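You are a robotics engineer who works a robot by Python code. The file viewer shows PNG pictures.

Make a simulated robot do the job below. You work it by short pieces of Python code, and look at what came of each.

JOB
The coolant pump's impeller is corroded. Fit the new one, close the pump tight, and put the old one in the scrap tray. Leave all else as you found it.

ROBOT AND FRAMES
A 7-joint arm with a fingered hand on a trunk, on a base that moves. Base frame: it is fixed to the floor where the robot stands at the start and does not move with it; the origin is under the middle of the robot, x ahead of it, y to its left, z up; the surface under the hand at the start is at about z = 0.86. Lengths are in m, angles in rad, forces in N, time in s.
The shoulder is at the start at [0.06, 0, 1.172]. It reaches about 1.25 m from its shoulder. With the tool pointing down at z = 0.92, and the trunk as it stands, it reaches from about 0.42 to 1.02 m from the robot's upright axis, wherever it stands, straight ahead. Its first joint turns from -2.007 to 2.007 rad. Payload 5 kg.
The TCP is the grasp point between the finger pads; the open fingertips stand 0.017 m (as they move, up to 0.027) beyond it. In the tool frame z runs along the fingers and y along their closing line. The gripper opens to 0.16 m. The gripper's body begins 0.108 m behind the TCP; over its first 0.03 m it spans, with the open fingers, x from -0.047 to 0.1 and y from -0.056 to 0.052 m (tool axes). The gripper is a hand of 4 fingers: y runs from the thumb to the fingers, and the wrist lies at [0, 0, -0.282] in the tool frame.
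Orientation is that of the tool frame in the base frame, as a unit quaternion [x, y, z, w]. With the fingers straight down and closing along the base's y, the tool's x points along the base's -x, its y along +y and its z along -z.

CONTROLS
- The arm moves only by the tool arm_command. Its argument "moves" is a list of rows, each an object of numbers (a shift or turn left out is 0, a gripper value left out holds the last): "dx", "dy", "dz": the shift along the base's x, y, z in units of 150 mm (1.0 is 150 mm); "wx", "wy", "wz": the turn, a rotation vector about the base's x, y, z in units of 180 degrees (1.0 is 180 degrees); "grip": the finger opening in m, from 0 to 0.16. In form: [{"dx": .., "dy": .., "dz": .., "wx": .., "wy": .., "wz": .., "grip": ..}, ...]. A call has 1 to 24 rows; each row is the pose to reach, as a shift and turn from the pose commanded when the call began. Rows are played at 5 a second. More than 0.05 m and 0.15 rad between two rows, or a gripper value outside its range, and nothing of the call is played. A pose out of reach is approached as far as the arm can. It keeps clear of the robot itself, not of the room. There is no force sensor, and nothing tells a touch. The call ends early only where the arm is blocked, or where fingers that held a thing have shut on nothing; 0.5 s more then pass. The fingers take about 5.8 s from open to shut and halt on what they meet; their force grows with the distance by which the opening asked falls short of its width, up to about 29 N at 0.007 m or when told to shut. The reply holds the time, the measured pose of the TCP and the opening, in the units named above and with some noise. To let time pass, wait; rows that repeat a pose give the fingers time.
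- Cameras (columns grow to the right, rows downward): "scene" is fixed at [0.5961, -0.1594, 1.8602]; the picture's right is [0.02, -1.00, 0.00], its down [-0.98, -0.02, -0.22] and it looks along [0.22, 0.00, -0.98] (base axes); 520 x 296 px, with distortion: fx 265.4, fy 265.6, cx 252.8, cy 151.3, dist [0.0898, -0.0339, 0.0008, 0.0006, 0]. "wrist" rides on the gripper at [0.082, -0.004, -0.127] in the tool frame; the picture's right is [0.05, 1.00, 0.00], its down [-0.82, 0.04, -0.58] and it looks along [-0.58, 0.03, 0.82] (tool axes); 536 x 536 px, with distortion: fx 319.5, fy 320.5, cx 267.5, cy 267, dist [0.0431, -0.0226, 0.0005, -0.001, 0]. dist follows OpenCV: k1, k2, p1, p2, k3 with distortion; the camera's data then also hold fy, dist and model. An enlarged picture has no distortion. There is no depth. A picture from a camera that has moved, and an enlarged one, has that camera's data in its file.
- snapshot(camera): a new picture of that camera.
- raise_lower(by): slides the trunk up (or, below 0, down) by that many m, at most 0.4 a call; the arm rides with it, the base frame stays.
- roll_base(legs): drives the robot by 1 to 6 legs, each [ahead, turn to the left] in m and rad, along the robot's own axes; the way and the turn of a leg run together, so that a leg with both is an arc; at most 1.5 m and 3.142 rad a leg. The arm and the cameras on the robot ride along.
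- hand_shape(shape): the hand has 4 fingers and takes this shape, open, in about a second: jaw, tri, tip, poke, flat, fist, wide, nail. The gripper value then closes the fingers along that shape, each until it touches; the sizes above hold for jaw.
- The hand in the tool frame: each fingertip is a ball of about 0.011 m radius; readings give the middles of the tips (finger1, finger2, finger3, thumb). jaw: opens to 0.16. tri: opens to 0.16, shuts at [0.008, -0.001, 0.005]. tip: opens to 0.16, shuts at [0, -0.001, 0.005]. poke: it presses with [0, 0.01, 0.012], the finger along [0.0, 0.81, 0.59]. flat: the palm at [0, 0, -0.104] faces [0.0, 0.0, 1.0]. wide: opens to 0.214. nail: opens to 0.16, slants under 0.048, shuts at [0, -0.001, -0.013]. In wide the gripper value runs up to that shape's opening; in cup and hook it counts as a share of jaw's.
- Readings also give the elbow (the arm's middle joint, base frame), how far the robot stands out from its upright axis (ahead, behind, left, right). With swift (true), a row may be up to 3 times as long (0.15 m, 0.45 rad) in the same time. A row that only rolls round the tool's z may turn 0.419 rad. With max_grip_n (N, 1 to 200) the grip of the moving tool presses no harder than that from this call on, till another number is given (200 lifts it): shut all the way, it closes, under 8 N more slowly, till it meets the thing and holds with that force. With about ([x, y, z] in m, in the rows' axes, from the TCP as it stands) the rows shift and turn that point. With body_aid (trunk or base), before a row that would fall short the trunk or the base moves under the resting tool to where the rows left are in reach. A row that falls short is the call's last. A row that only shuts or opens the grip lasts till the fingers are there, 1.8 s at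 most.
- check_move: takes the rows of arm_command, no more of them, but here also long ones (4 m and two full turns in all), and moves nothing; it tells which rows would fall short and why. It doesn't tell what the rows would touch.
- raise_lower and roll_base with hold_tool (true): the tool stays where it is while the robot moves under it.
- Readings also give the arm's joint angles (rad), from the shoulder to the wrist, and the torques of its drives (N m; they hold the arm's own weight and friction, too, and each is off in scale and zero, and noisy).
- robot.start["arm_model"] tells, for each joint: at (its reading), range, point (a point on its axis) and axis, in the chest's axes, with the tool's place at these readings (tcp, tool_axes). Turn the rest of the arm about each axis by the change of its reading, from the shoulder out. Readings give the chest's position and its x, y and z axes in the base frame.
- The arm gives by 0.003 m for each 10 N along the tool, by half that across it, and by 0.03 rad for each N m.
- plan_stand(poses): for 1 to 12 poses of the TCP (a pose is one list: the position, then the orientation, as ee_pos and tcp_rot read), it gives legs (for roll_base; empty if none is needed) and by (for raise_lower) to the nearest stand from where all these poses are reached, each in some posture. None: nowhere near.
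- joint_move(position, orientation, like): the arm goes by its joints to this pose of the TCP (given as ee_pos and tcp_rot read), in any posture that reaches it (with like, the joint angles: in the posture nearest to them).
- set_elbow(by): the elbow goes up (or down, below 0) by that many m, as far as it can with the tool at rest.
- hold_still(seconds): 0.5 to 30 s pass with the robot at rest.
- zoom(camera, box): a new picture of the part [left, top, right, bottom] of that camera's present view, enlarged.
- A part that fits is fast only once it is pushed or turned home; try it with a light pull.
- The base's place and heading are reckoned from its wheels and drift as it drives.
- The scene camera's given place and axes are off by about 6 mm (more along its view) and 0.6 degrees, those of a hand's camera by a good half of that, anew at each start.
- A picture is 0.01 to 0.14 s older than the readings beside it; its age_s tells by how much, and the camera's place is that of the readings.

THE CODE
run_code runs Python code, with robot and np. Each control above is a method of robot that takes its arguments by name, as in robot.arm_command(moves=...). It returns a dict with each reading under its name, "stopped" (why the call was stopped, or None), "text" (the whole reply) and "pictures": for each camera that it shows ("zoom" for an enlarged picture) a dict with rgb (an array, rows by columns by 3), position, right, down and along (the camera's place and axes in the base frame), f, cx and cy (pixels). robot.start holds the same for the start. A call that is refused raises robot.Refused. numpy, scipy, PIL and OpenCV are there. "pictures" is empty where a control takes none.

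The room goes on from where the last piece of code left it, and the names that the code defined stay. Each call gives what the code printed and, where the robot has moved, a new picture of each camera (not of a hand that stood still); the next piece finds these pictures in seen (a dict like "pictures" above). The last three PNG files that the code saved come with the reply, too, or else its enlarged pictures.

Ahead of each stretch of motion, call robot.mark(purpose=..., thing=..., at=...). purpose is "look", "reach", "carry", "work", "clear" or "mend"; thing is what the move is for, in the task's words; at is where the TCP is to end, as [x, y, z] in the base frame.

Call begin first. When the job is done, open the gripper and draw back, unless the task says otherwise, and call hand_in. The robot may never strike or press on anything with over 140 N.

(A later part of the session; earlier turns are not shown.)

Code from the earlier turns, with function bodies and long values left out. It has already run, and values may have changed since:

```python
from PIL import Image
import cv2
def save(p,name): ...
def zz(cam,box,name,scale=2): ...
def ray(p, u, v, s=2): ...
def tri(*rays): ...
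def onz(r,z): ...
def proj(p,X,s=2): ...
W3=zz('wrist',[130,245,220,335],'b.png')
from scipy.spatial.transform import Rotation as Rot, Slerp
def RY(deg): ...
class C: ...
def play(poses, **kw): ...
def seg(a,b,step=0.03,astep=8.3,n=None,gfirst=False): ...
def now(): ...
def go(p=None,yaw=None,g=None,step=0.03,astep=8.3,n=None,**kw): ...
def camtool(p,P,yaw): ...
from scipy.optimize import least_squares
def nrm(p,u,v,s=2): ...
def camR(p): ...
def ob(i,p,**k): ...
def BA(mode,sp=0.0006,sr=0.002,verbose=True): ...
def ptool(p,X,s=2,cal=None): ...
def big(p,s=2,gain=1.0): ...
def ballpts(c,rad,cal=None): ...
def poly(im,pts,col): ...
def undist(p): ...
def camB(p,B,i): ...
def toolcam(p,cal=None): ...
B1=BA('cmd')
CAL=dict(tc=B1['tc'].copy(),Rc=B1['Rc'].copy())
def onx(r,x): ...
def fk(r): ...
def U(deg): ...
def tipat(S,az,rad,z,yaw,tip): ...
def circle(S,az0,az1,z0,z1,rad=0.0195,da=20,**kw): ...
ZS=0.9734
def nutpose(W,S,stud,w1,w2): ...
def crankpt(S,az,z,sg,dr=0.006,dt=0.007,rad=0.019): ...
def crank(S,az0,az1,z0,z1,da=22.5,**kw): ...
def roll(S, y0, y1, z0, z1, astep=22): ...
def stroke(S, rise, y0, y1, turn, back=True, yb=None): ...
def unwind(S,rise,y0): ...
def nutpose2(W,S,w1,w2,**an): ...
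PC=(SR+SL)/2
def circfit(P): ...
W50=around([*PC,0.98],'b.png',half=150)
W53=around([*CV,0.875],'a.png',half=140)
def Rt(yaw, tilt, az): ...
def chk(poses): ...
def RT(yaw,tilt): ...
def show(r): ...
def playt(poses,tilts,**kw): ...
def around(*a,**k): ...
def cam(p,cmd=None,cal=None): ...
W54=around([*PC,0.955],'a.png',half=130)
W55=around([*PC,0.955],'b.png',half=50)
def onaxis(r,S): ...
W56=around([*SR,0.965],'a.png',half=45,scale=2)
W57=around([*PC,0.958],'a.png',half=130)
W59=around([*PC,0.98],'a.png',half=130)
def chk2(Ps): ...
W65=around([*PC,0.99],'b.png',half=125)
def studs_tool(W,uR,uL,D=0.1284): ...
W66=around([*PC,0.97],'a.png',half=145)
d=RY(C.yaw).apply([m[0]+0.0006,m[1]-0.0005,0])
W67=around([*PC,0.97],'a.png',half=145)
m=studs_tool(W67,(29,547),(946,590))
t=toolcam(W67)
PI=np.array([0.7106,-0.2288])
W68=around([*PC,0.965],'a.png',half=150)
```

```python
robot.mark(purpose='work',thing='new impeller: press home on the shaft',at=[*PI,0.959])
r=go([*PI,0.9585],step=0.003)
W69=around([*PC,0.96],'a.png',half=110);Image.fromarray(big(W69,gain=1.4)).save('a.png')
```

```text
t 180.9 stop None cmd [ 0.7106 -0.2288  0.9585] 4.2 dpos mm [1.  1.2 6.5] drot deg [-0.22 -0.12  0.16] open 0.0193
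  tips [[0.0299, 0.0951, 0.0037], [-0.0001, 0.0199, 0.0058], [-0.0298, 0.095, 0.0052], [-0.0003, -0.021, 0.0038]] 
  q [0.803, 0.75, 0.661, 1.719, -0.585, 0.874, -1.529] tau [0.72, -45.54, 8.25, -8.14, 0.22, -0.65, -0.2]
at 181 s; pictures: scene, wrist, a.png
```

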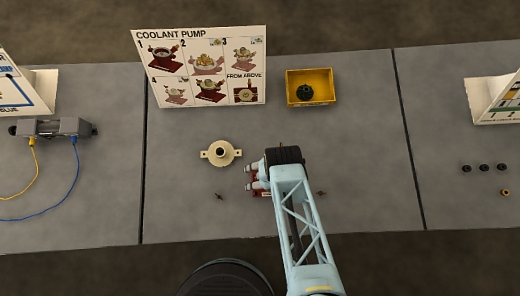

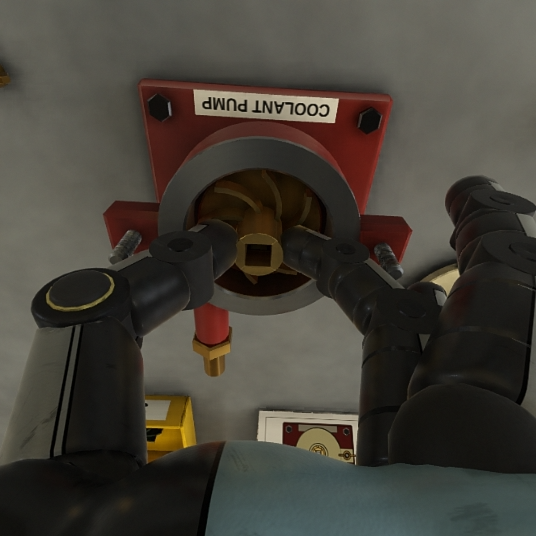

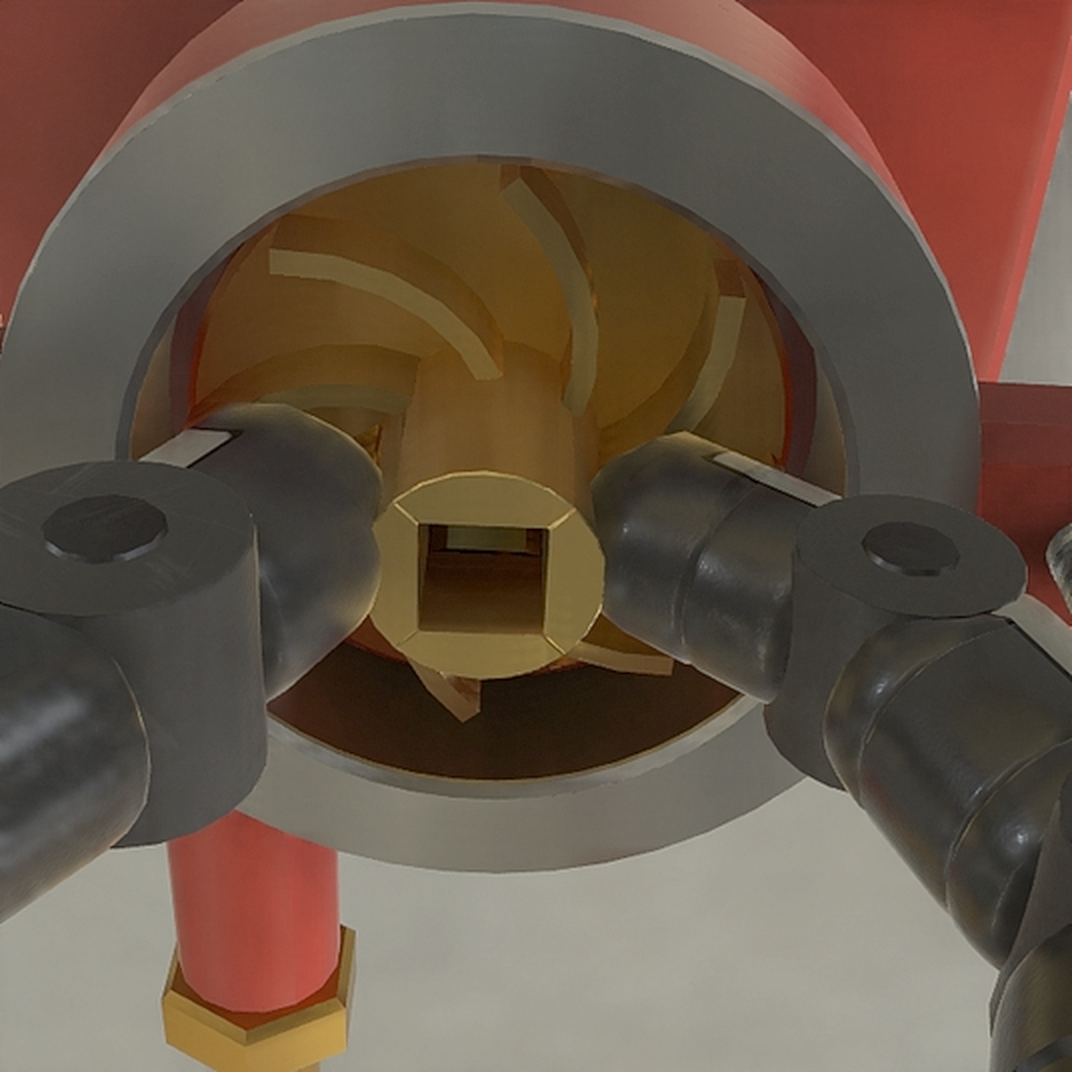

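```python
def hub_over_rim(W,outer,sq,R=0.0513):
    a=cam(W)
    zs=np.arange(0.94,0.965,0.0001);z=zs[np.argmin([abs(circfit([onz(ray(a,*q_),z) for q_ in outer])[1]-R) for z in zs])]
    c=circfit([onz(ray(a,*q_),z) for q_ in outer])[0]
    zs=np.arange(0.95,0.975,0.00005);e=[np.linalg.norm(np.mean([onz(ray(a,*q_),h) for q_ in sq],0)[:2]-c) for h in zs];h=zs[np.argmin(e)]
    print('rim z',z,'hub over rim mm',(h-z)*1000,'err',min(e)*1000);return a,c,h
a,c,h=hub_over_rim(W69,[(25,280),(490,14),(980,430),(490,872),(200,100),(850,160),(780,792)],[(418,522),(549,528),(543,636),(417,630)])
print('shaft top under hub top',[(d,(onz(ray(a,487,551),h-d)[:2]-c)@U(3.9)) for d in (0.009,0.010,0.011,0.012)])
a,c,h=hub_over_rim(W54,[(102,455),(490,191),(900,490),(500,744)],[(450,571),(551,576),(546,638),(452,634)])
a,c,h=hub_over_rim(W57,[(58,430),(480,217),(925,480),(540,673)],[(437,562),(545,566),(540,614),(438,609)])
a=cam(W59);print([onz(ray(a,*q_),0.953) for q_ in [(482,370),(541,373),(538,416),(481,414)]])
```

```text
rim z 0.9468999999999992 hub over rim mm 11.34999999999986 err 0.43480548620443954
shaft top under hub top [(0.009, np.float64(0.0022409656213632253)), (0.01, np.float64(0.0028775406151949575)), (0.011, np.float64(0.003514115609026579)), (0.012, np.float64(0.004150690602858312))]
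rim z 0.9530999999999985 hub over rim mm 10.499999999999954 err 0.004980840913465972
rim z 0.9510999999999987 hub over rim mm 10.649999999999938 err 0.0759500228096306
[array([ 0.7072, -0.2309,  0.953 ]), array([ 0.7067, -0.2228,  0.953 ]), array([ 0.7148, -0.2222,  0.953 ]), array([ 0.7155, -0.2304,  0.953 ])]
at 181 s; pictures: none, as the robot has not moved
```

```python
r=go([*PI,0.9545],step=0.002)
W70=around([*PC,0.96],'a.png',half=115);Image.fromarray(big(W70,gain=1.4)).save('a.png')
```

```text
t 181.4 stop None cmd [ 0.7106 -0.2288  0.9545] 4.2 dpos mm [ 1.   1.1 10.4] drot deg [-0.33 -0.36  0.16] open 0.0194
  tips [[0.0299, 0.0951, 0.0037], [-0.0001, 0.0199, 0.0058], [-0.0298, 0.095, 0.0052], [-0.0003, -0.021, 0.0038]] 
  q [0.801, 0.75, 0.66, 1.721, -0.588, 0.871, -1.527] tau [0.51, -40.26, 4.58, -5.66, 0.13, -0.01, -0.13]
at 181 s; pictures: scene, wrist, a.png
```

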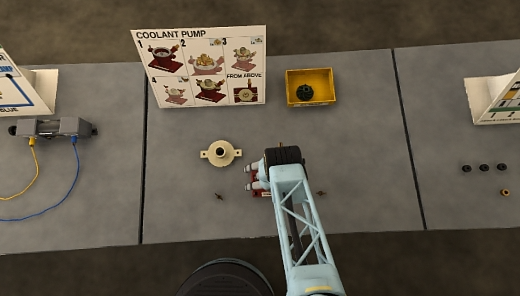

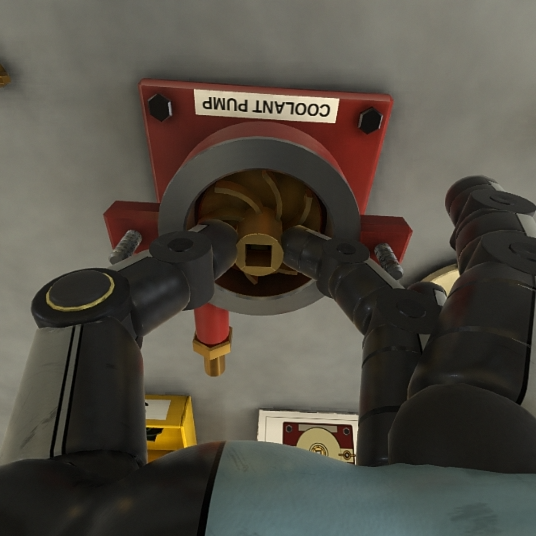

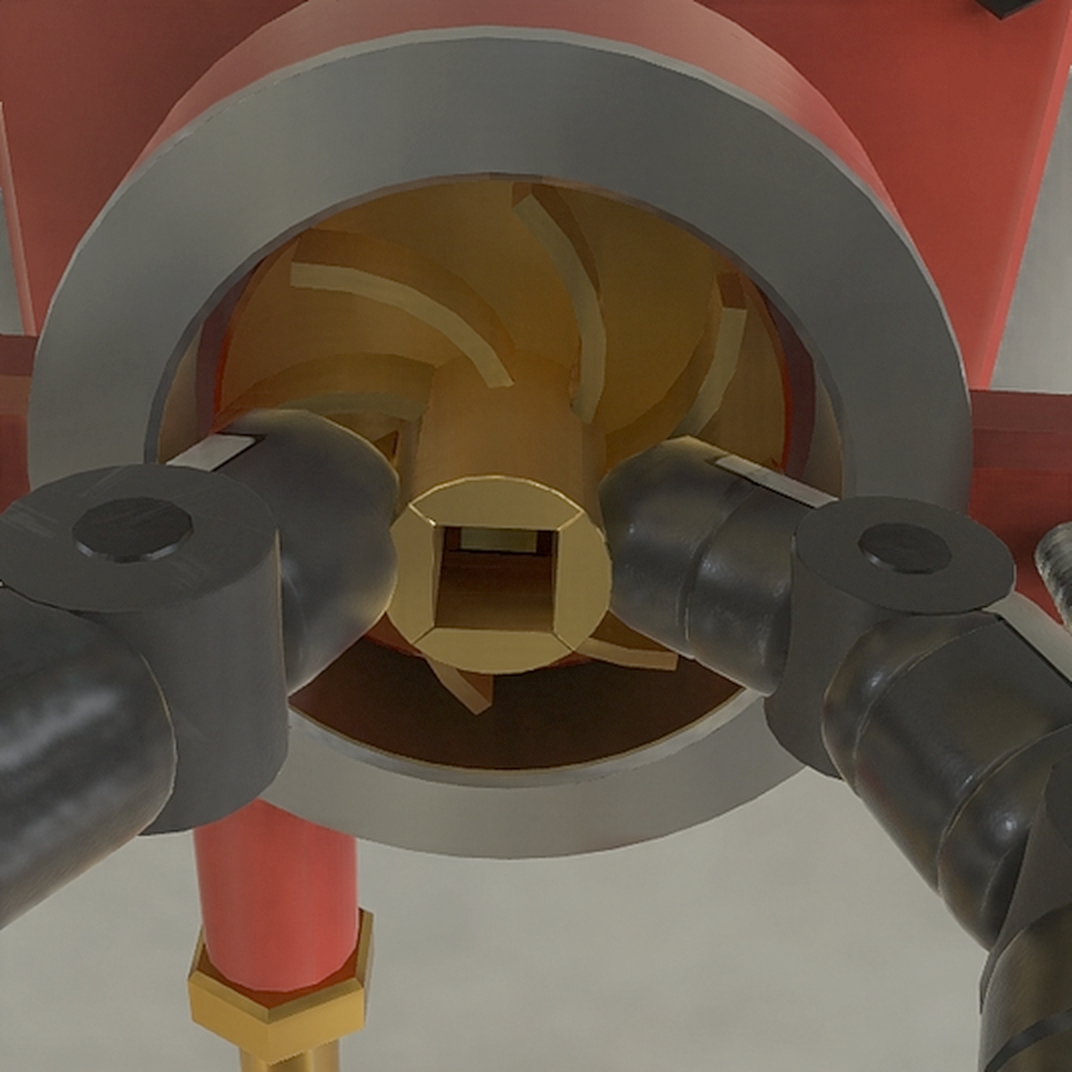

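```python
a,c,h=hub_over_rim(W70,[(27,420),(500,39),(972,440),(505,858),(200,135),(850,178),(780,782)],[(434,526),(559,532),(553,633),(433,628)])
robot.mark(purpose='clear',thing='new impeller',at=[*PI,1.005])
g=0.032
r=play([(np.array([*PI,0.961]),4.2,C.g),(np.array([*PI,0.9632]),4.2,C.g),(np.array([*PI,0.9632]),4.2,g),(np.array([*PI,0.968]),4.2,g),(np.array([*PI,0.985]),4.2,g),(np.array([*PI,1.005]),4.2,0.04)])
W71=around([*PC,0.955],'a.png',half=95);Image.fromarray(big(W71,gain=1.4)).save('a.png')
a=cam(W53);hR=onz(ray(a,139,515),0.8685);hL=onz(ray(a,878,558),0.8685);print(hR,hL,np.linalg.norm(hR-hL),(hR+hL)/2,np.degrees(np.arctan2(*(hL-hR)[1::-1])))
```

```text
rim z 0.9429999999999996 hub over rim mm 11.649999999999828 err 0.47733753690365904
t 184.1 stop None cmd [ 0.7106 -0.2288  1.005 ] 4.2 dpos mm [1.8 1.1 0.7] drot deg [ 0.01 -0.23  0.04] open 0.0397
  tips [[0.0304, 0.1248, -0.0152], [-0.0003, 0.0299, 0.0056], [-0.0294, 0.1241, -0.0143], [0.0002, -0.0329, 0.0041]] 
  q [0.826, 0.703, 0.695, 1.7, -0.539, 0.934, -1.566] tau [0.07, -53.84, 9.73, -11.65, 0.17, -0.04, -0.21]
[ 0.814  -0.0928  0.8685] [0.8069 0.0369 0.8685] 0.12987814327514347 [ 0.8104 -0.0279  0.8685] 93.15336625438829
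at 184 s; pictures: scene, wrist, a.png
```

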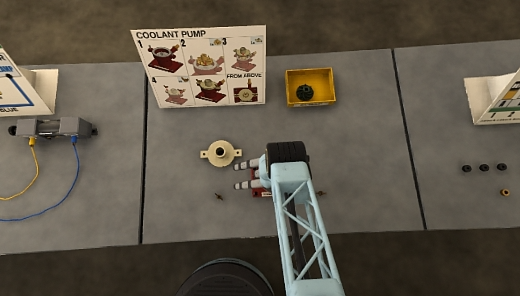

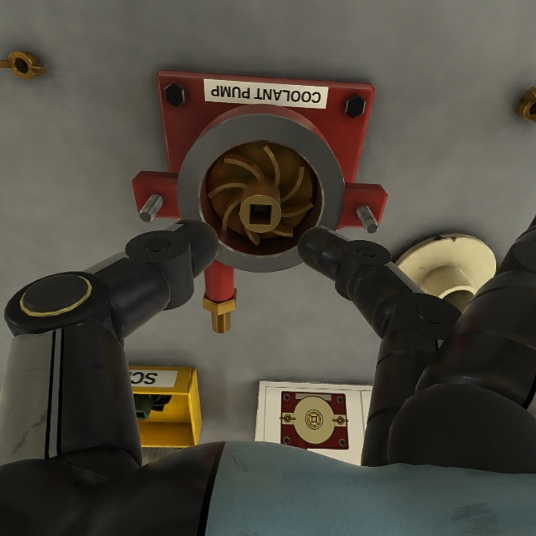

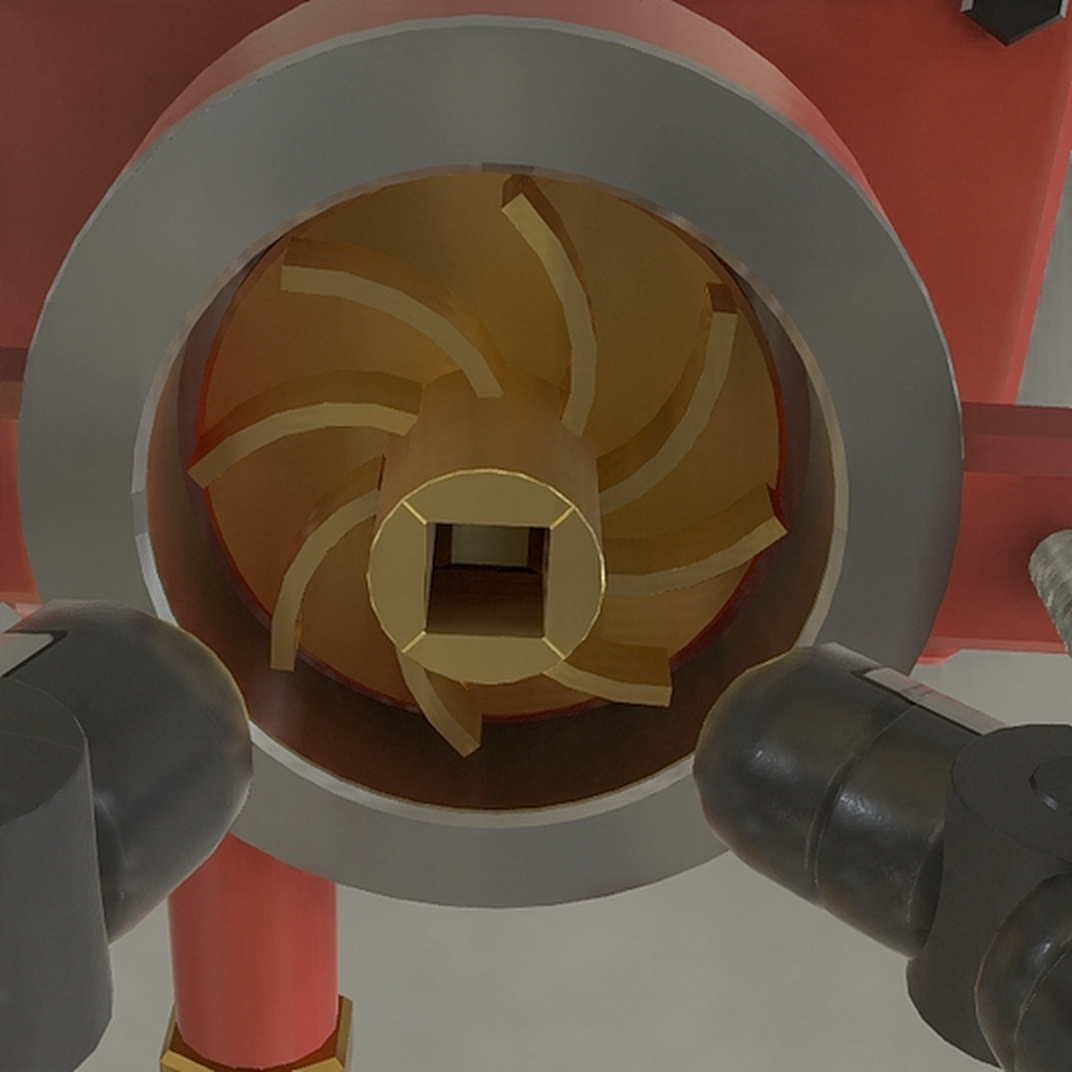

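```python
a,c,h=hub_over_rim(W71,[(18,460),(495,25),(964,480),(495,909),(200,115),(850,195),(330,881)],[(427,521),(551,527),(544,638),(425,632)])
GC2=np.array([0.8095,-0.028]);g=0.057
robot.mark(purpose='reach',thing='pump cover',at=[*GC2,0.894])
a=([0.72,-0.21,1.02],4,g);b=([0.765,-0.12,1.02],3.6,g);c=([0.805,-0.04,0.98],3.2,g);d=([*GC2,0.93],3.2,g);e=([*GC2,0.894],3.2,g)
r=play(seg(now(),a,gfirst=True)+seg(a,b,0.035)+seg(b,c,0.035)+seg(c,d,0.026)+seg(d,e,0.012))
W72=around([*GC2,0.88],'a.png',half=160)
S7=zz('scene',[250,164,300,192],'b.png');Image.fromarray(big(S7,gain=1.5)).save('b.png')
```

```text
rim z 0.9516999999999987 hub over rim mm 11.34999999999986 err 0.1649718234592292
t 186.8 stop None cmd [ 0.8095 -0.028   0.894 ] 3.2 dpos mm [1.  1.5 1.8] drot deg [-0.12  0.11 -0.11] open 0.0563
  tips [[0.0304, 0.1248, -0.0152], [0.0006, 0.0389, 0.0059], [-0.0294, 0.1241, -0.0143], [-0.0001, -0.0411, 0.0038]] 
  q [0.419, 0.923, 0.595, 1.538, -0.618, 0.88, -1.229] tau [0.36, -62.46, 10.9, -10.35, 0.2, -0.02, -0.31]
at 187 s; pictures: scene, wrist, a.png, b.png
```

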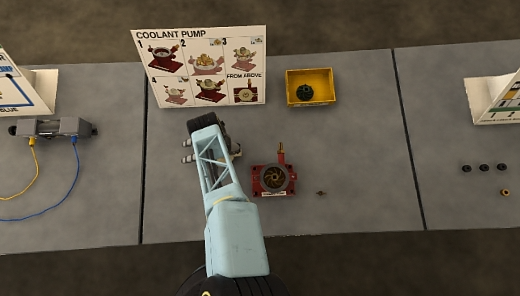

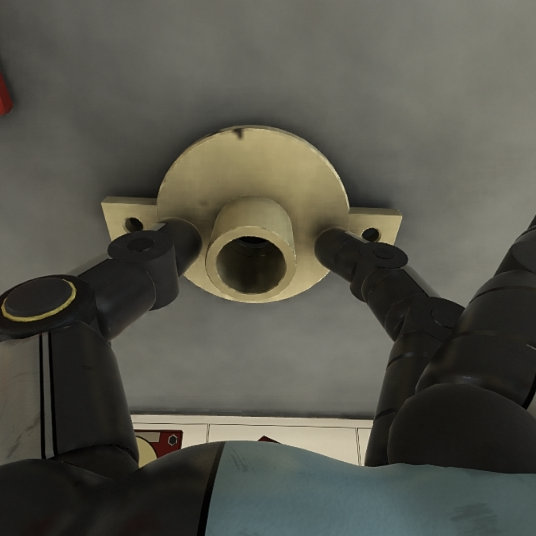

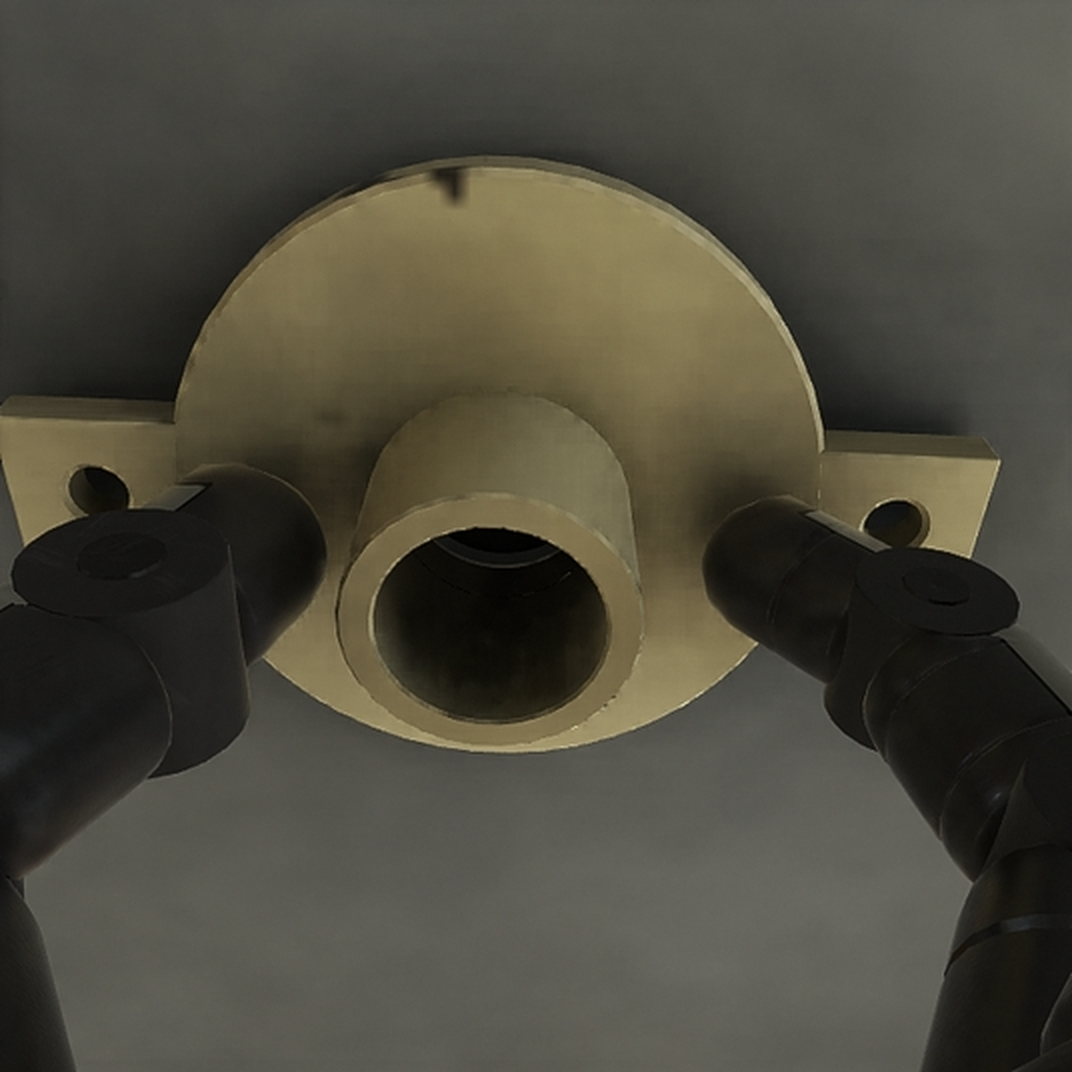

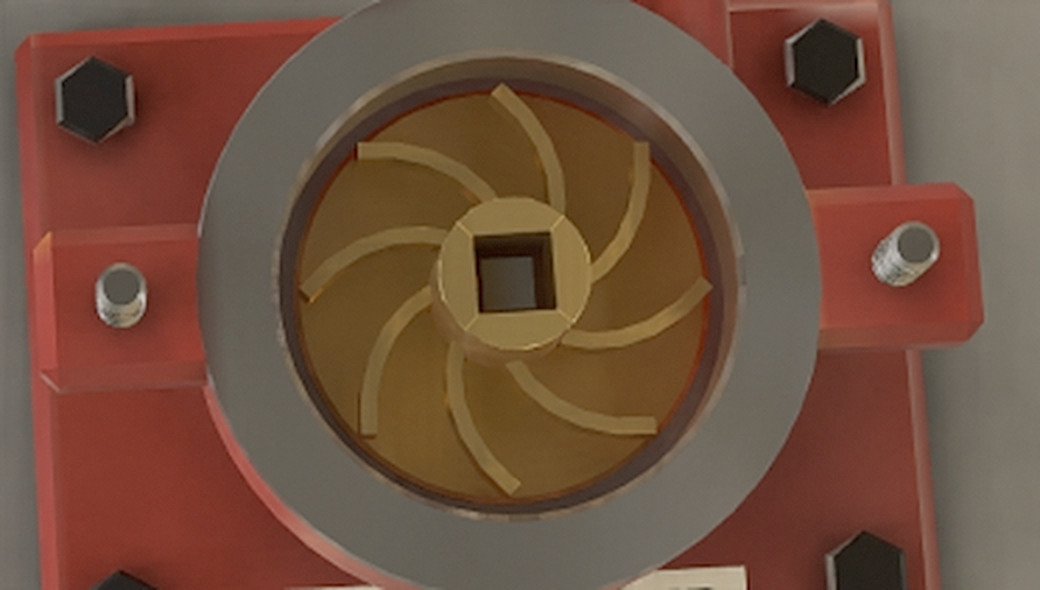

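```python
a=cam(W59);ex=np.array([*U(3.9),0])
top=onaxis(ray(a,510.5,393.2),PC);c=top.copy()
def onplane(r,c,n):
    o,d=r;return o+d*((c-o)@n)/(d@n)
for hw in (0.006,):
    print('shaft: base',onplane(ray(a,515,249),c-hw*ex,ex)[2]-top[2],'chamfer',onplane(ray(a,512,350),c-hw*ex,ex)[2]-top[2],'width',np.linalg.norm(onplane(ray(a,474,247),c-hw*ex,ex)-onplane(ray(a,557,251),c-hw*ex,ex)))
zs=np.arange(0.945,0.96,0.00005);e=[abs((circfit([onz(ray(a,*q_),z) for q_ in [(139,305),(505,41),(883,325)]])[0]-c[:2])@ex[:2]) for z in zs];print('rim over shaft top',zs[np.argmin(e)]-top[2])
m=(onz(ray(a,29,498),0.9749)+onz(ray(a,971,541),0.9749))/2;print('studs',m,(m-c)@ex,0.9749-top[2])
# impeller height from the start view
a=camB(W3,B1,0);T=np.mean([onz(ray(a,*q_),0.892) for q_ in [(515,683),(516,760),(407,672),(411,750)]],0)
for H in (0.028,0.029,0.030,0.031,0.032,0.033,0.034):
    print(H,[round(np.linalg.norm((onz(ray(a,*q_),0.892-H)-T)[:2])*1000,2) for q_ in [(480,328),(478,337),(247,505),(799,575)]])
a=cam(W71);T=np.mean([onz(ray(a,*q_),0.963) for q_ in [(427,521),(551,527),(544,638),(425,632)]],0)
print('shaft far edge',[(d,round((onz(ray(a,490,564),0.963-d)-T)@ex*1000,2)) for d in (0.010,0.011,0.012,0.013)])
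q71=undist(W71['full']);q71['cmd']=W71['cmd']
im=Image.fromarray(q71['rgb']).crop((130,190,390,250)).resize((1560,360),Image.LANCZOS);im.save('a.png')
```

```text
shaft: base -0.02127724288219146 chamfer -0.0019095562295063928 width 0.011885079846529558
rim over shaft top 0.0008098203038523488
studs [ 0.7114 -0.2267  0.9749] 0.0004428703837625794 0.021909820303853356
0.028 [np.float64(38.4), np.float64(37.0), np.float64(34.07), np.float64(36.01)]
0.029 [np.float64(37.64), np.float64(36.24), np.float64(34.28), np.float64(35.76)]
0.03 [np.float64(36.88), np.float64(35.49), np.float64(34.51), np.float64(35.53)]
0.031 [np.float64(36.13), np.float64(34.74), np.float64(34.77), np.float64(35.32)]
0.032 [np.float64(35.38), np.float64(33.99), np.float64(35.05), np.float64(35.13)]
0.033 [np.float64(34.64), np.float64(33.25), np.float64(35.35), np.float64(34.96)]
0.034 [np.float64(33.9), np.float64(32.51), np.float64(35.68), np.float64(34.81)]
shaft far edge [(0.01, np.float64(2.92)), (0.011, np.float64(3.4)), (0.012, np.float64(3.89)), (0.013, np.float64(4.37))]
at 187 s; pictures: a.png
```

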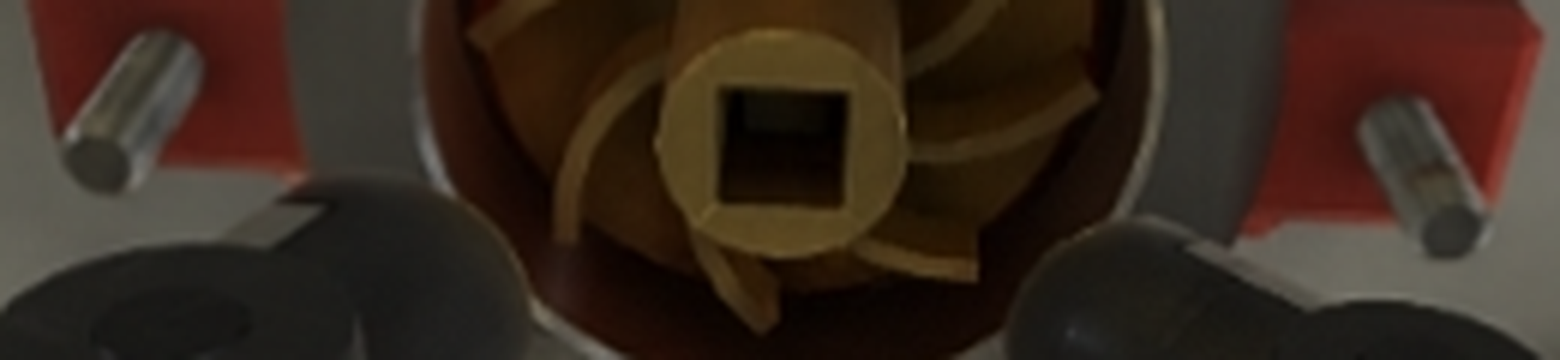

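```python
def hub_vs(ac,ref,sq):
    T=np.mean([onz(ray(ac,*q_),0.963) for q_ in sq],0);o=np.array(ac['position']);d=(T-o)/np.linalg.norm(T-o)
    x=onplane((o,d),ref,ex);return (x[2]-ref[2])*1000, 'dz per +1mm x', d[2]/(d@ex)
def pairmid(r1,r2,D=0.1284):
    a=onz(r1,0.97);b=onz(r2,0.97);k=D/np.linalg.norm(a-b);o=r1[0];return o+((a+b)/2-o)*k
a=cam(q71);m=pairmid(ray(a,130*6+99,190*6+166,6),ray(a,130*6+1451,190*6+232,6))
print('new',hub_vs(cam(W71),m,[(427,521),(551,527),(544,638),(425,632)]))
m=pairmid(ray(cam(W56),454,784),ray(cam(W54),996,696))
print('old',hub_vs(cam(W55),m,[(316,641),(578,654),(565,812),(320,801)]))
def crop(W,box,k,name,gain=1.6):
    im=Image.fromarray((255*(W['rgb']/255.)**(1/gain)).astype(np.uint8)).crop(box);im.resize((im.width*k,im.height*k),Image.BICUBIC).save(name)
# overlay a model on the old and the new view
def overlay(W,c,zr,name,box):
    a=cam(W);im=big(W,4,gain=1.6);th=np.linspace(0,360,120)
    for R_,z,col in [(0.0513,zr,(0,255,0)),(0.0392,zr,(0,255,0)),(0.0124,zr+0.0107,(0,0,255))]:
        pts=[proj(a,[*(c+R_*U(t_)),z],4) for t_ in th]
        for P in pts: cv2.circle(im,(int(round(P[0]*8)),int(round(P[1]*8))),12,col,-1,cv2.LINE_AA,3)
    Image.fromarray(im).crop(box).save(name)
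a,c,h=hub_over_rim(W71,[(18,460),(495,25),(964,480),(495,909),(200,115),(850,195),(330,881)],[(427,521),(551,527),(544,638),(425,632)]);overlay(W71,c,0.9517,'a.png',(600,0,1400,1900))
a,c,h=hub_over_rim(W54,[(102,455),(490,191),(900,490),(500,744)],[(450,571),(551,576),(546,638),(452,634)]);overlay(W54,c,0.9531,'b.png',(600,300,1400,1550))
```

```text
new (np.float64(-10.373681126561006), 'dz per +1mm x', np.float64(-2.020387054265426))
old (np.float64(-10.774444759165336), 'dz per +1mm x', np.float64(-0.7552989114733182))
rim z 0.9516999999999987 hub over rim mm 11.34999999999986 err 0.1649718234592292
rim z 0.9530999999999985 hub over rim mm 10.499999999999954 err 0.004980840913465972
at 187 s; pictures: a.png, b.png
```

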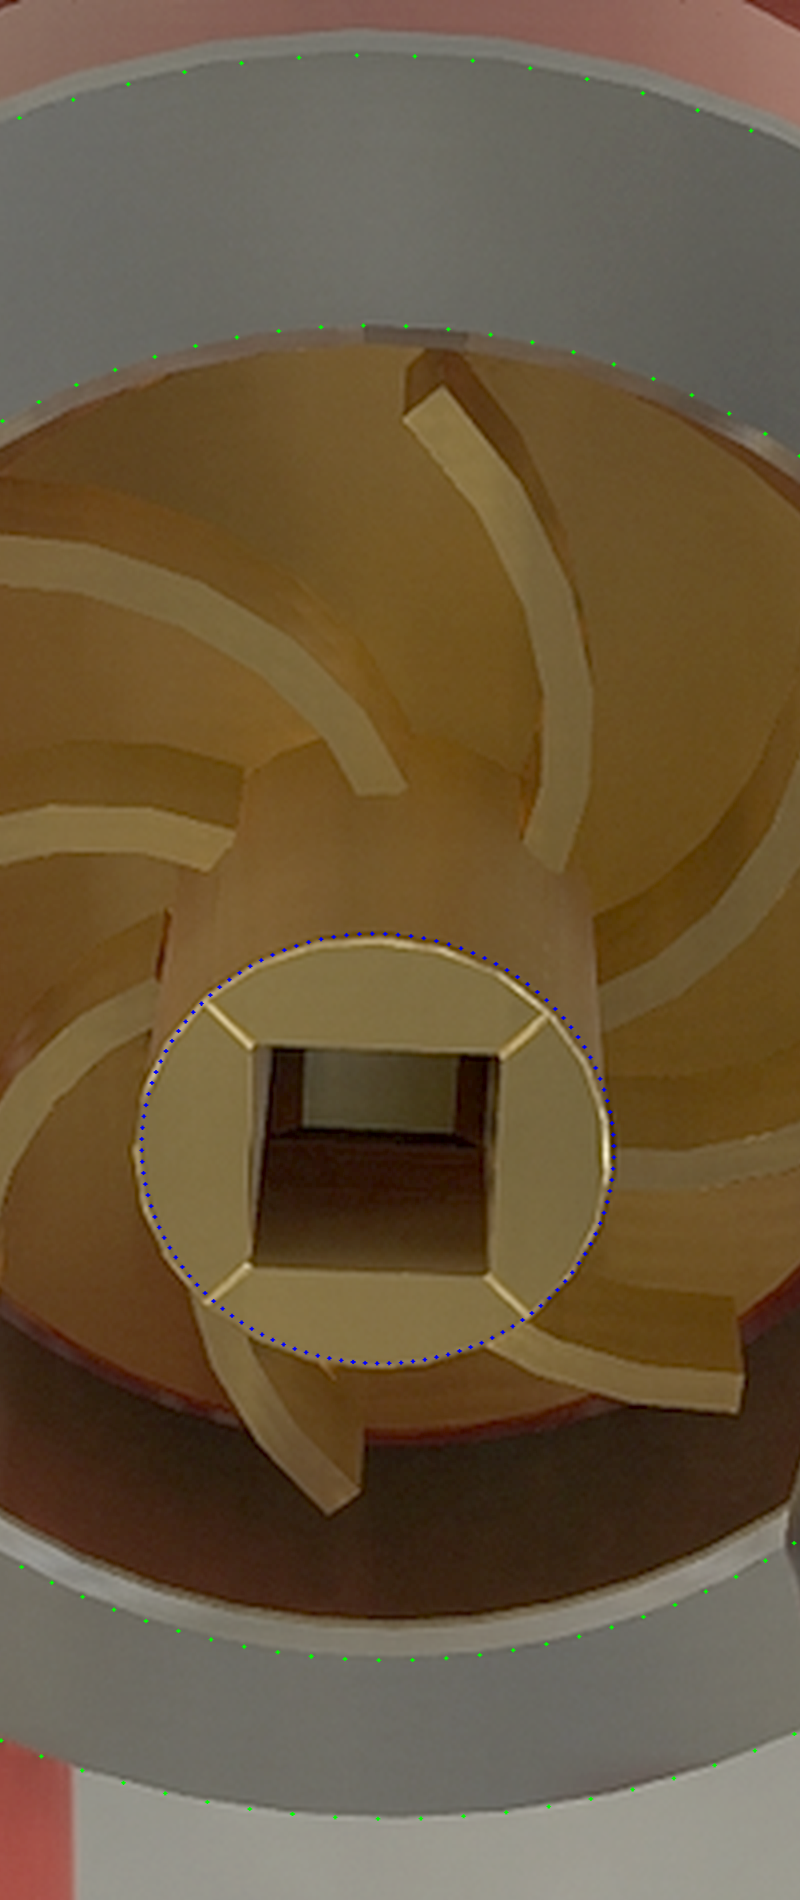

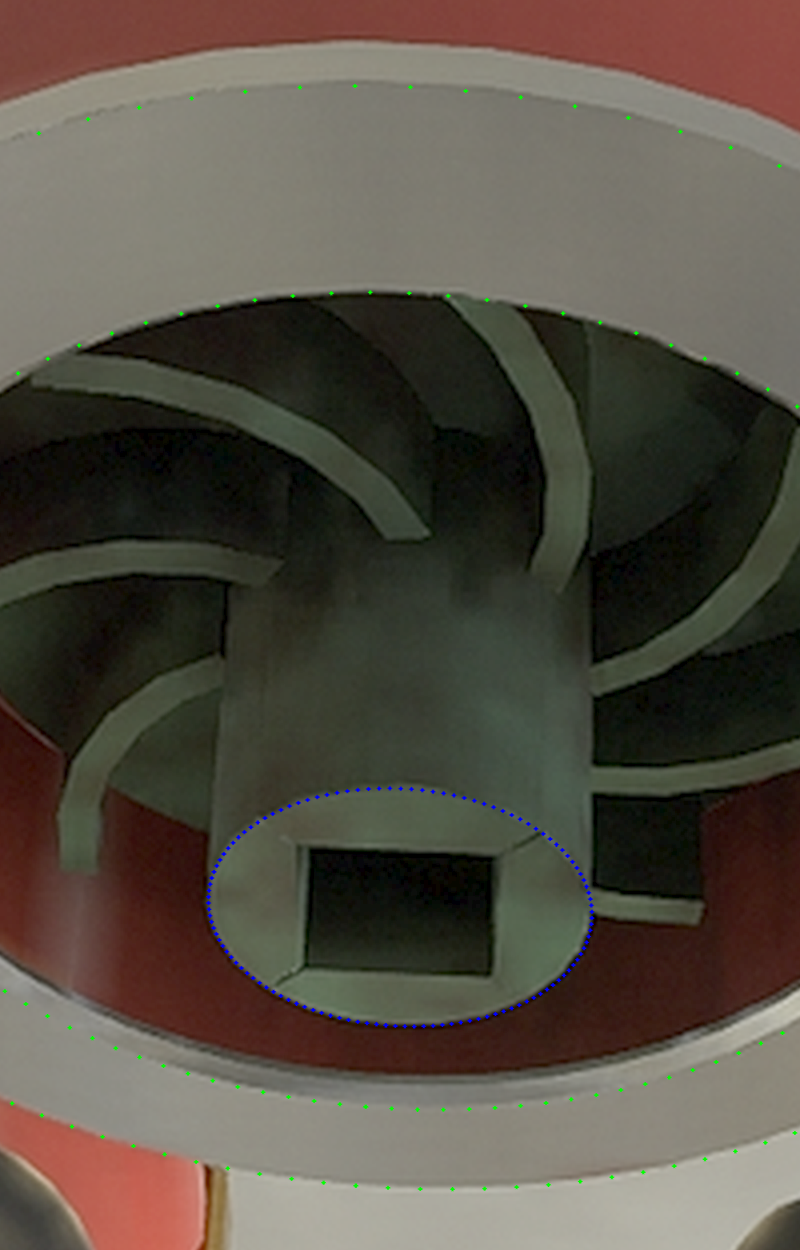

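```python
m=studs_tool(W72,(100,492),(896,526))
d=RY(C.yaw).apply([m[0],m[1]+0.0005,0]);print(d)
p=C.p+d*np.array([0.6,0.8,0])
r=play([(p,C.yaw,0.052),(p,C.yaw,0.03)],max_grip_n=27)
W73=around([*GC2,0.88],'a.png',half=160)
robot.mark(purpose='carry',thing='pump cover',at=[*PC,0.985])
if 0.034<r['opening']<0.042:
    a=(p+[0,0,0.012],3.2,C.g);b=([0.806,-0.04,1.0],3.4,C.g);c=([0.78,-0.09,1.035],3.6,C.g);d=([0.715,-0.22,1.033],3.8,C.g);e=([*PC,1.018],3.8,C.g)
    r=play(seg(now(),a,0.006)+seg(a,b,0.025)+seg(b,c,0.025)+seg(c,d,0.025)+seg(d,e,0.009))
    W74=around([*PC,0.99],'b.png',half=160)
```

```text
pair mid (tool) [ 0.0001 -0.0022  0.0229] angle 90.00175783295367
[-0.     -0.0017  0.    ]
t 188.6 stop None cmd [ 0.8095 -0.0294  0.894 ] 3.2 dpos mm [ 0.2  0.4 -0.9] drot deg [-0.12  0.11 -0.11] open 0.037
  tips [[0.0299, 0.1093, -0.0022], [0.0, 0.0276, 0.0049], [-0.0298, 0.1093, -0.0023], [-0.0002, -0.0291, 0.0029]] 
  q [0.422, 0.923, 0.593, 1.538, -0.62, 0.878, -1.232] tau [-1.21, -63.72, 13.01, -10.28, 0.6, -0.21, -0.2]
t 192.5 stop None cmd [ 0.711  -0.2279  1.018 ] 3.8 dpos mm [1.  1.7 1.3] drot deg [ 0.    0.   -0.13] open 0.0365
  tips [[0.0306, 0.0942, 0.0039], [0.0005, 0.0286, 0.0052], [-0.0295, 0.0936, 0.0057], [-0.0002, -0.0291, 0.0029]] 
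  q [0.826, 0.691, 0.7, 1.691, -0.527, 0.958, -1.56] tau [-0.85, -59.53, 11.68, -15.07, 0.08, 0.12, -0.17]
at 192 s; pictures: scene, wrist, a.png, b.png
```

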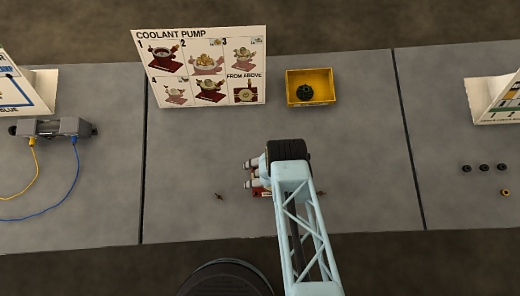

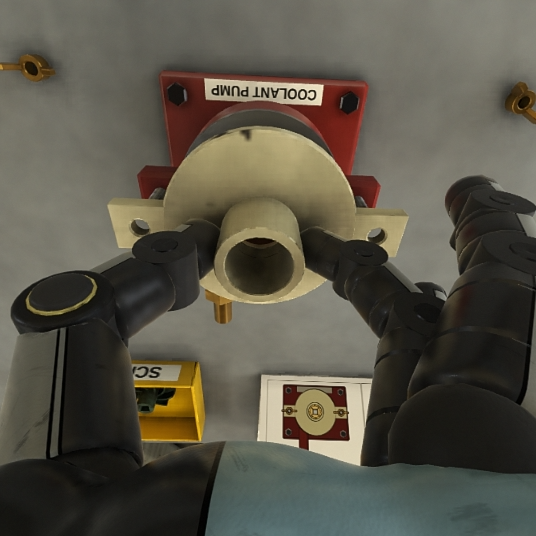

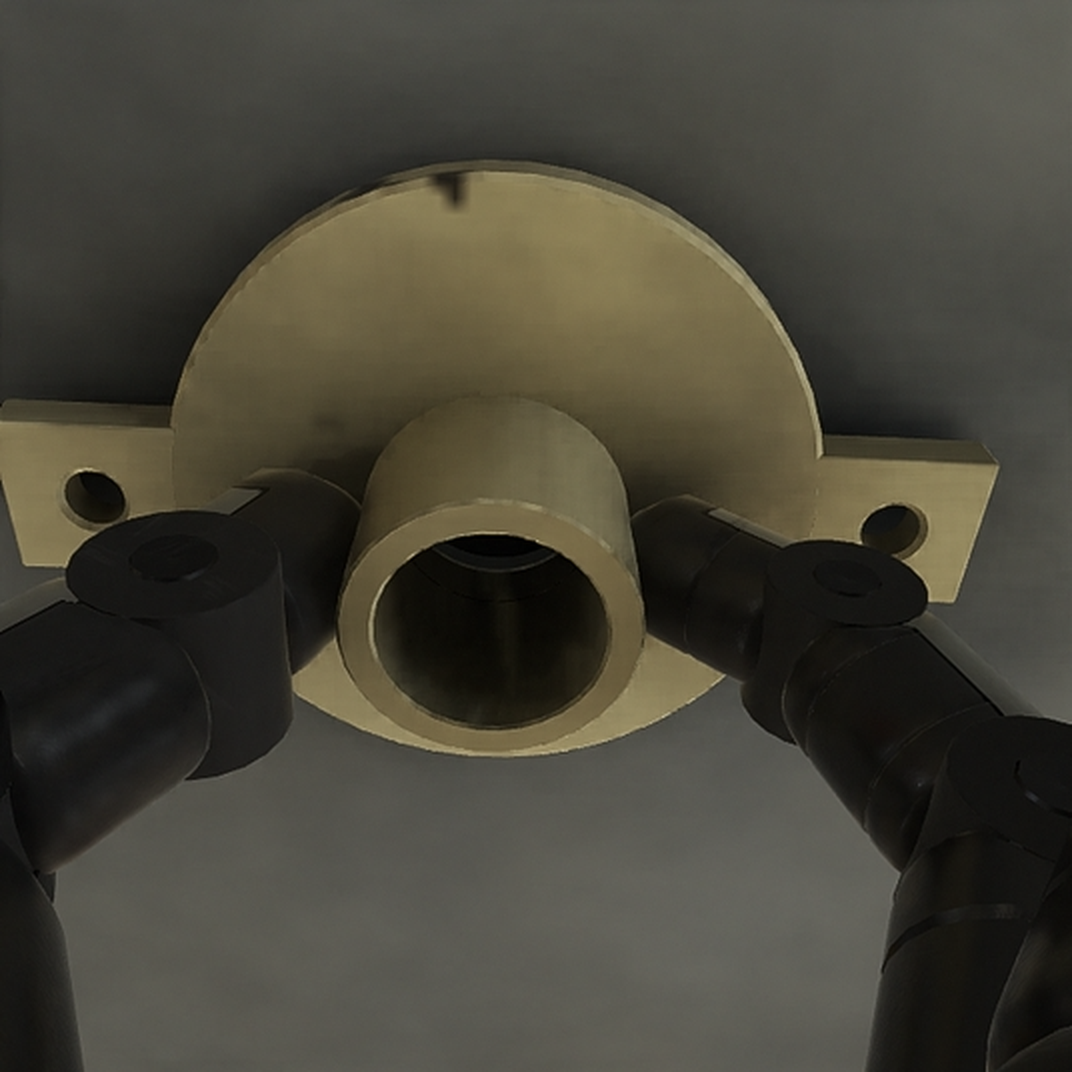

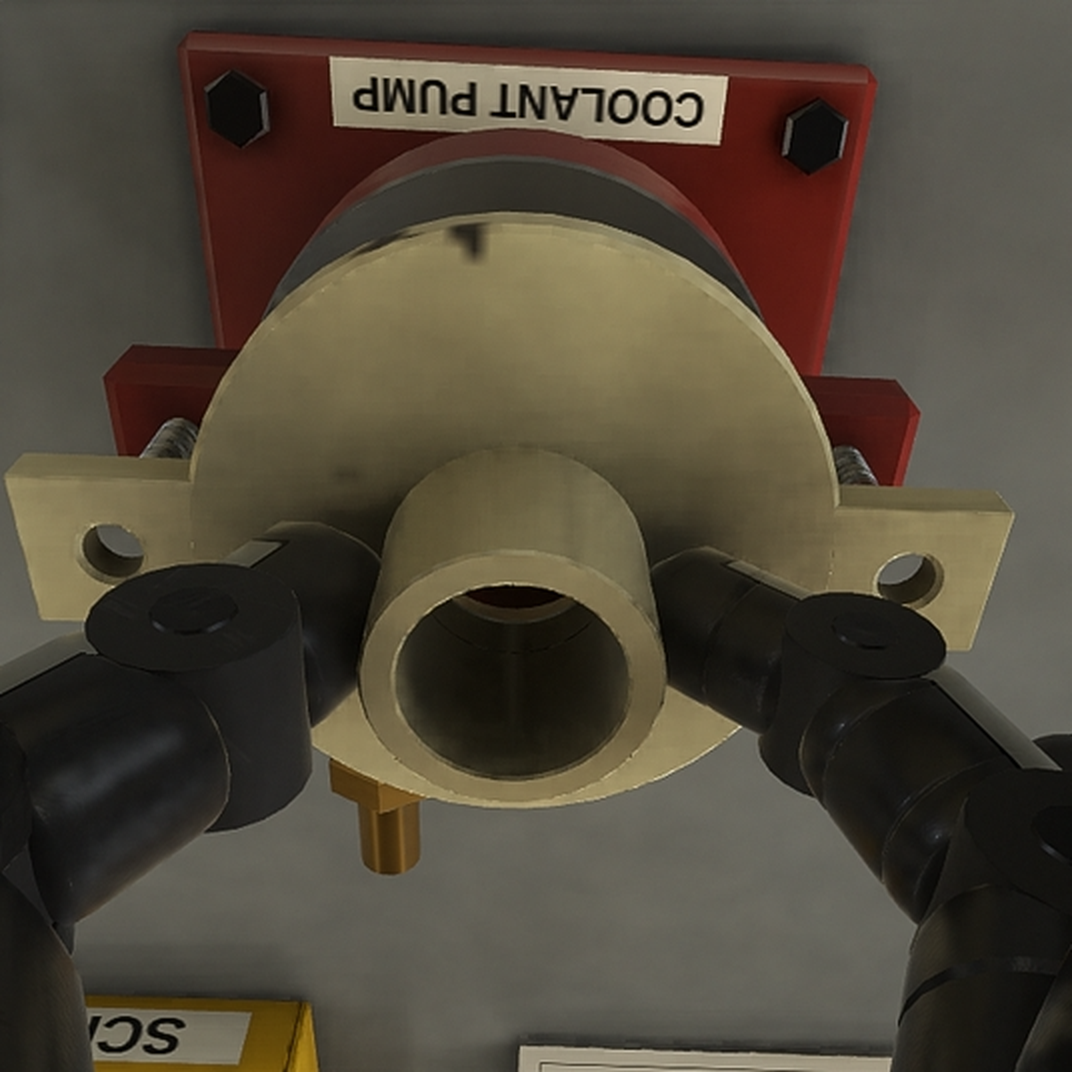

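```python
PYAW=3.8
RP=Rot.from_euler('z',PYAW,degrees=True).as_matrix()
def pumpray(W,uR,uL,u,W2=None):
    a=cam(W);b=cam(W2 or W);r1=ray(a,*uR);r2=ray(b,*uL)
    A=onz(r1,0.97);B=onz(r2,0.97);k=0.1284/np.linalg.norm(A-B);o=r1[0];m=o+((A+B)/2-o)*k
    ang=np.arctan2(*(B-A)[1::-1])-np.pi/2;Rz=Rot.from_euler('z',ang).as_matrix()
    o,d=ray(a,*u);return Rz.T@(o-m),Rz.T@d
mir=lambda r_:(r_[0]*[1,-1,1],r_[1]*[1,-1,1])
rs=[pumpray(W66,(36,543),(956,584),(1014,448)),pumpray(W67,(29,547),(946,590),(1004,450)),pumpray(W68,(30,567),(955,608),(1012,468)),pumpray(W65,(35,465),(971,502),(1036,364)),mir(pumpray(W56,(454,784),(996,696),(157,150),W54))]
LUG,e=tri(*rs);print(LUG,np.round(np.array(e)*1000,2))
def pump_tool(W,uR,uL):
    t=toolcam(W);a=onz(ray(t,*uR),0.03);b=onz(ray(t,*uL),0.03);k=2*LUG[1]/np.linalg.norm(a-b)
    a=CAL['tc']+(a-CAL['tc'])*k;b=CAL['tc']+(b-CAL['tc'])*k;ey=(b-a)/np.linalg.norm(b-a);ez=np.array([0,0,-1.]);ex_=np.cross(ey,ez)
    m=(a+b)/2-LUG[0]*ex_-LUG[2]*ez
    print('studs mid (tool)',m,'angle',np.degrees(np.arctan2(ey[1],ey[0])),'expected z',W['cmd'][0][2]-ZS);return m
pump_tool(W74,(105,378),(920,412));studs_tool(W74,(112,553),(909,581))
pump_tool(W50,(21,380),(977,429));studs_tool(W50,(68,515),(912,548));studs_tool(W50,(67,510),(922,553))
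studs_tool(W73,(94,498),(894,531))
def cover_pose(W,holes,corners,spout,disc):
    t=toolcam(W)
    def res(x):
        Rm=Rot.from_rotvec(x[3:6]).as_matrix();r_=[]
        for u,P in zip(holes+corners,[[0,-.0642,0],[0,.0642,0],[.0129,-.078,0],[.0129,.078,0],[-.0129,-.078,0],[-.0129,.078,0]]):
            r_+=list(proj(t,x[:3]+Rm@P)-u)
        for pts,R_,z in [(spout,.0211,-.0308),(disc,.0511,0)]:
            for u in pts:
                X=Rm.T@(onplane(ray(t,*u),x[:3]+Rm[:,2]*z,Rm[:,2])-x[:3]);r_.append((np.linalg.norm(X[:2])-R_)*6000)
        return r_
    s=least_squares(res,[0,0,0.024,0,0,0],x_scale=1e-3);x=s.x;Rm=Rot.from_rotvec(x[3:]).as_matrix()
    print('cover',x[:3],np.degrees(x[3:]),'rms',np.sqrt(np.mean(s.fun**2)),'hole bottoms',x[:3]+Rm@[0,-.0642,.0085],x[:3]+Rm@[0,.0642,.0085]);return x
cover_pose(W73,[(94,498),(894,531)],[(-6,421),(999,465),(24,566),(955,602)],[(335,615),(493,497),(646,630),(490,751)],[(171,440),(495,171),(822,470)])
cover_pose(W74,[(112,553),(909,581)],[(6,474),(1014,515),(41,619),(971,649)],[(357,668),(515,549),(667,680),(512,802)],[(190,490),(515,223),(836,520)]);
```

```text
[-0.0099  0.0783 -0.0257] [0.17 0.27 0.33 0.21 0.41]
studs mid (tool) [ 0.0001 -0.      0.0451] angle 89.68792962693324 expected z 0.04459999999999997
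pair mid (tool) [-0.0003  0.0008  0.0222] angle 89.51378255312456
studs mid (tool) [0.0014 0.0009 0.0224] angle 90.31996319449983 expected z 0.02210000000000001
pair mid (tool) [0.0008 0.0001 0.0242] angle 89.75464529097027
pair mid (tool) [0.0019 0.0009 0.0221] angle 90.47994128606202
pair mid (tool) [0.0001 0.0009 0.0215] angle 89.9139526524058
cover [-0.0002  0.0007  0.0212] [-0.3733  0.6184 -0.2767] rms 3.502087364275202 hole bottoms [-0.0004 -0.0634  0.0301] [0.0002 0.065  0.0293]
cover [-0.0002  0.001   0.0216] [ 0.4766  0.9128 -0.1465] rms 2.9972583862327675 hole bottoms [-0.0002 -0.0633  0.0296] [0.0001 0.0651 0.0306]
at 192 s; pictures: none, as the robot has not moved
```

```python
PV=PC+[0,-0.0008]
r=go([*PV,1.0062],step=0.004)
W75=around([*PC,0.98],'a.png',half=160)
```

```text
t 193.5 stop None cmd [ 0.711  -0.2287  1.0062] 3.8 dpos mm [1.4 0.8 1. ] drot deg [ 0.    0.   -0.13] open 0.0365
  tips [[0.0306, 0.0942, 0.0039], [0.0005, 0.0286, 0.0052], [-0.0295, 0.0936, 0.0057], [-0.0002, -0.0291, 0.0029]] 
  q [0.82, 0.703, 0.691, 1.696, -0.536, 0.939, -1.555] tau [0.61, -60.15, 11.57, -13.92, 0.29, 0.12, -0.06]
at 193 s; pictures: scene, wrist, a.png
```

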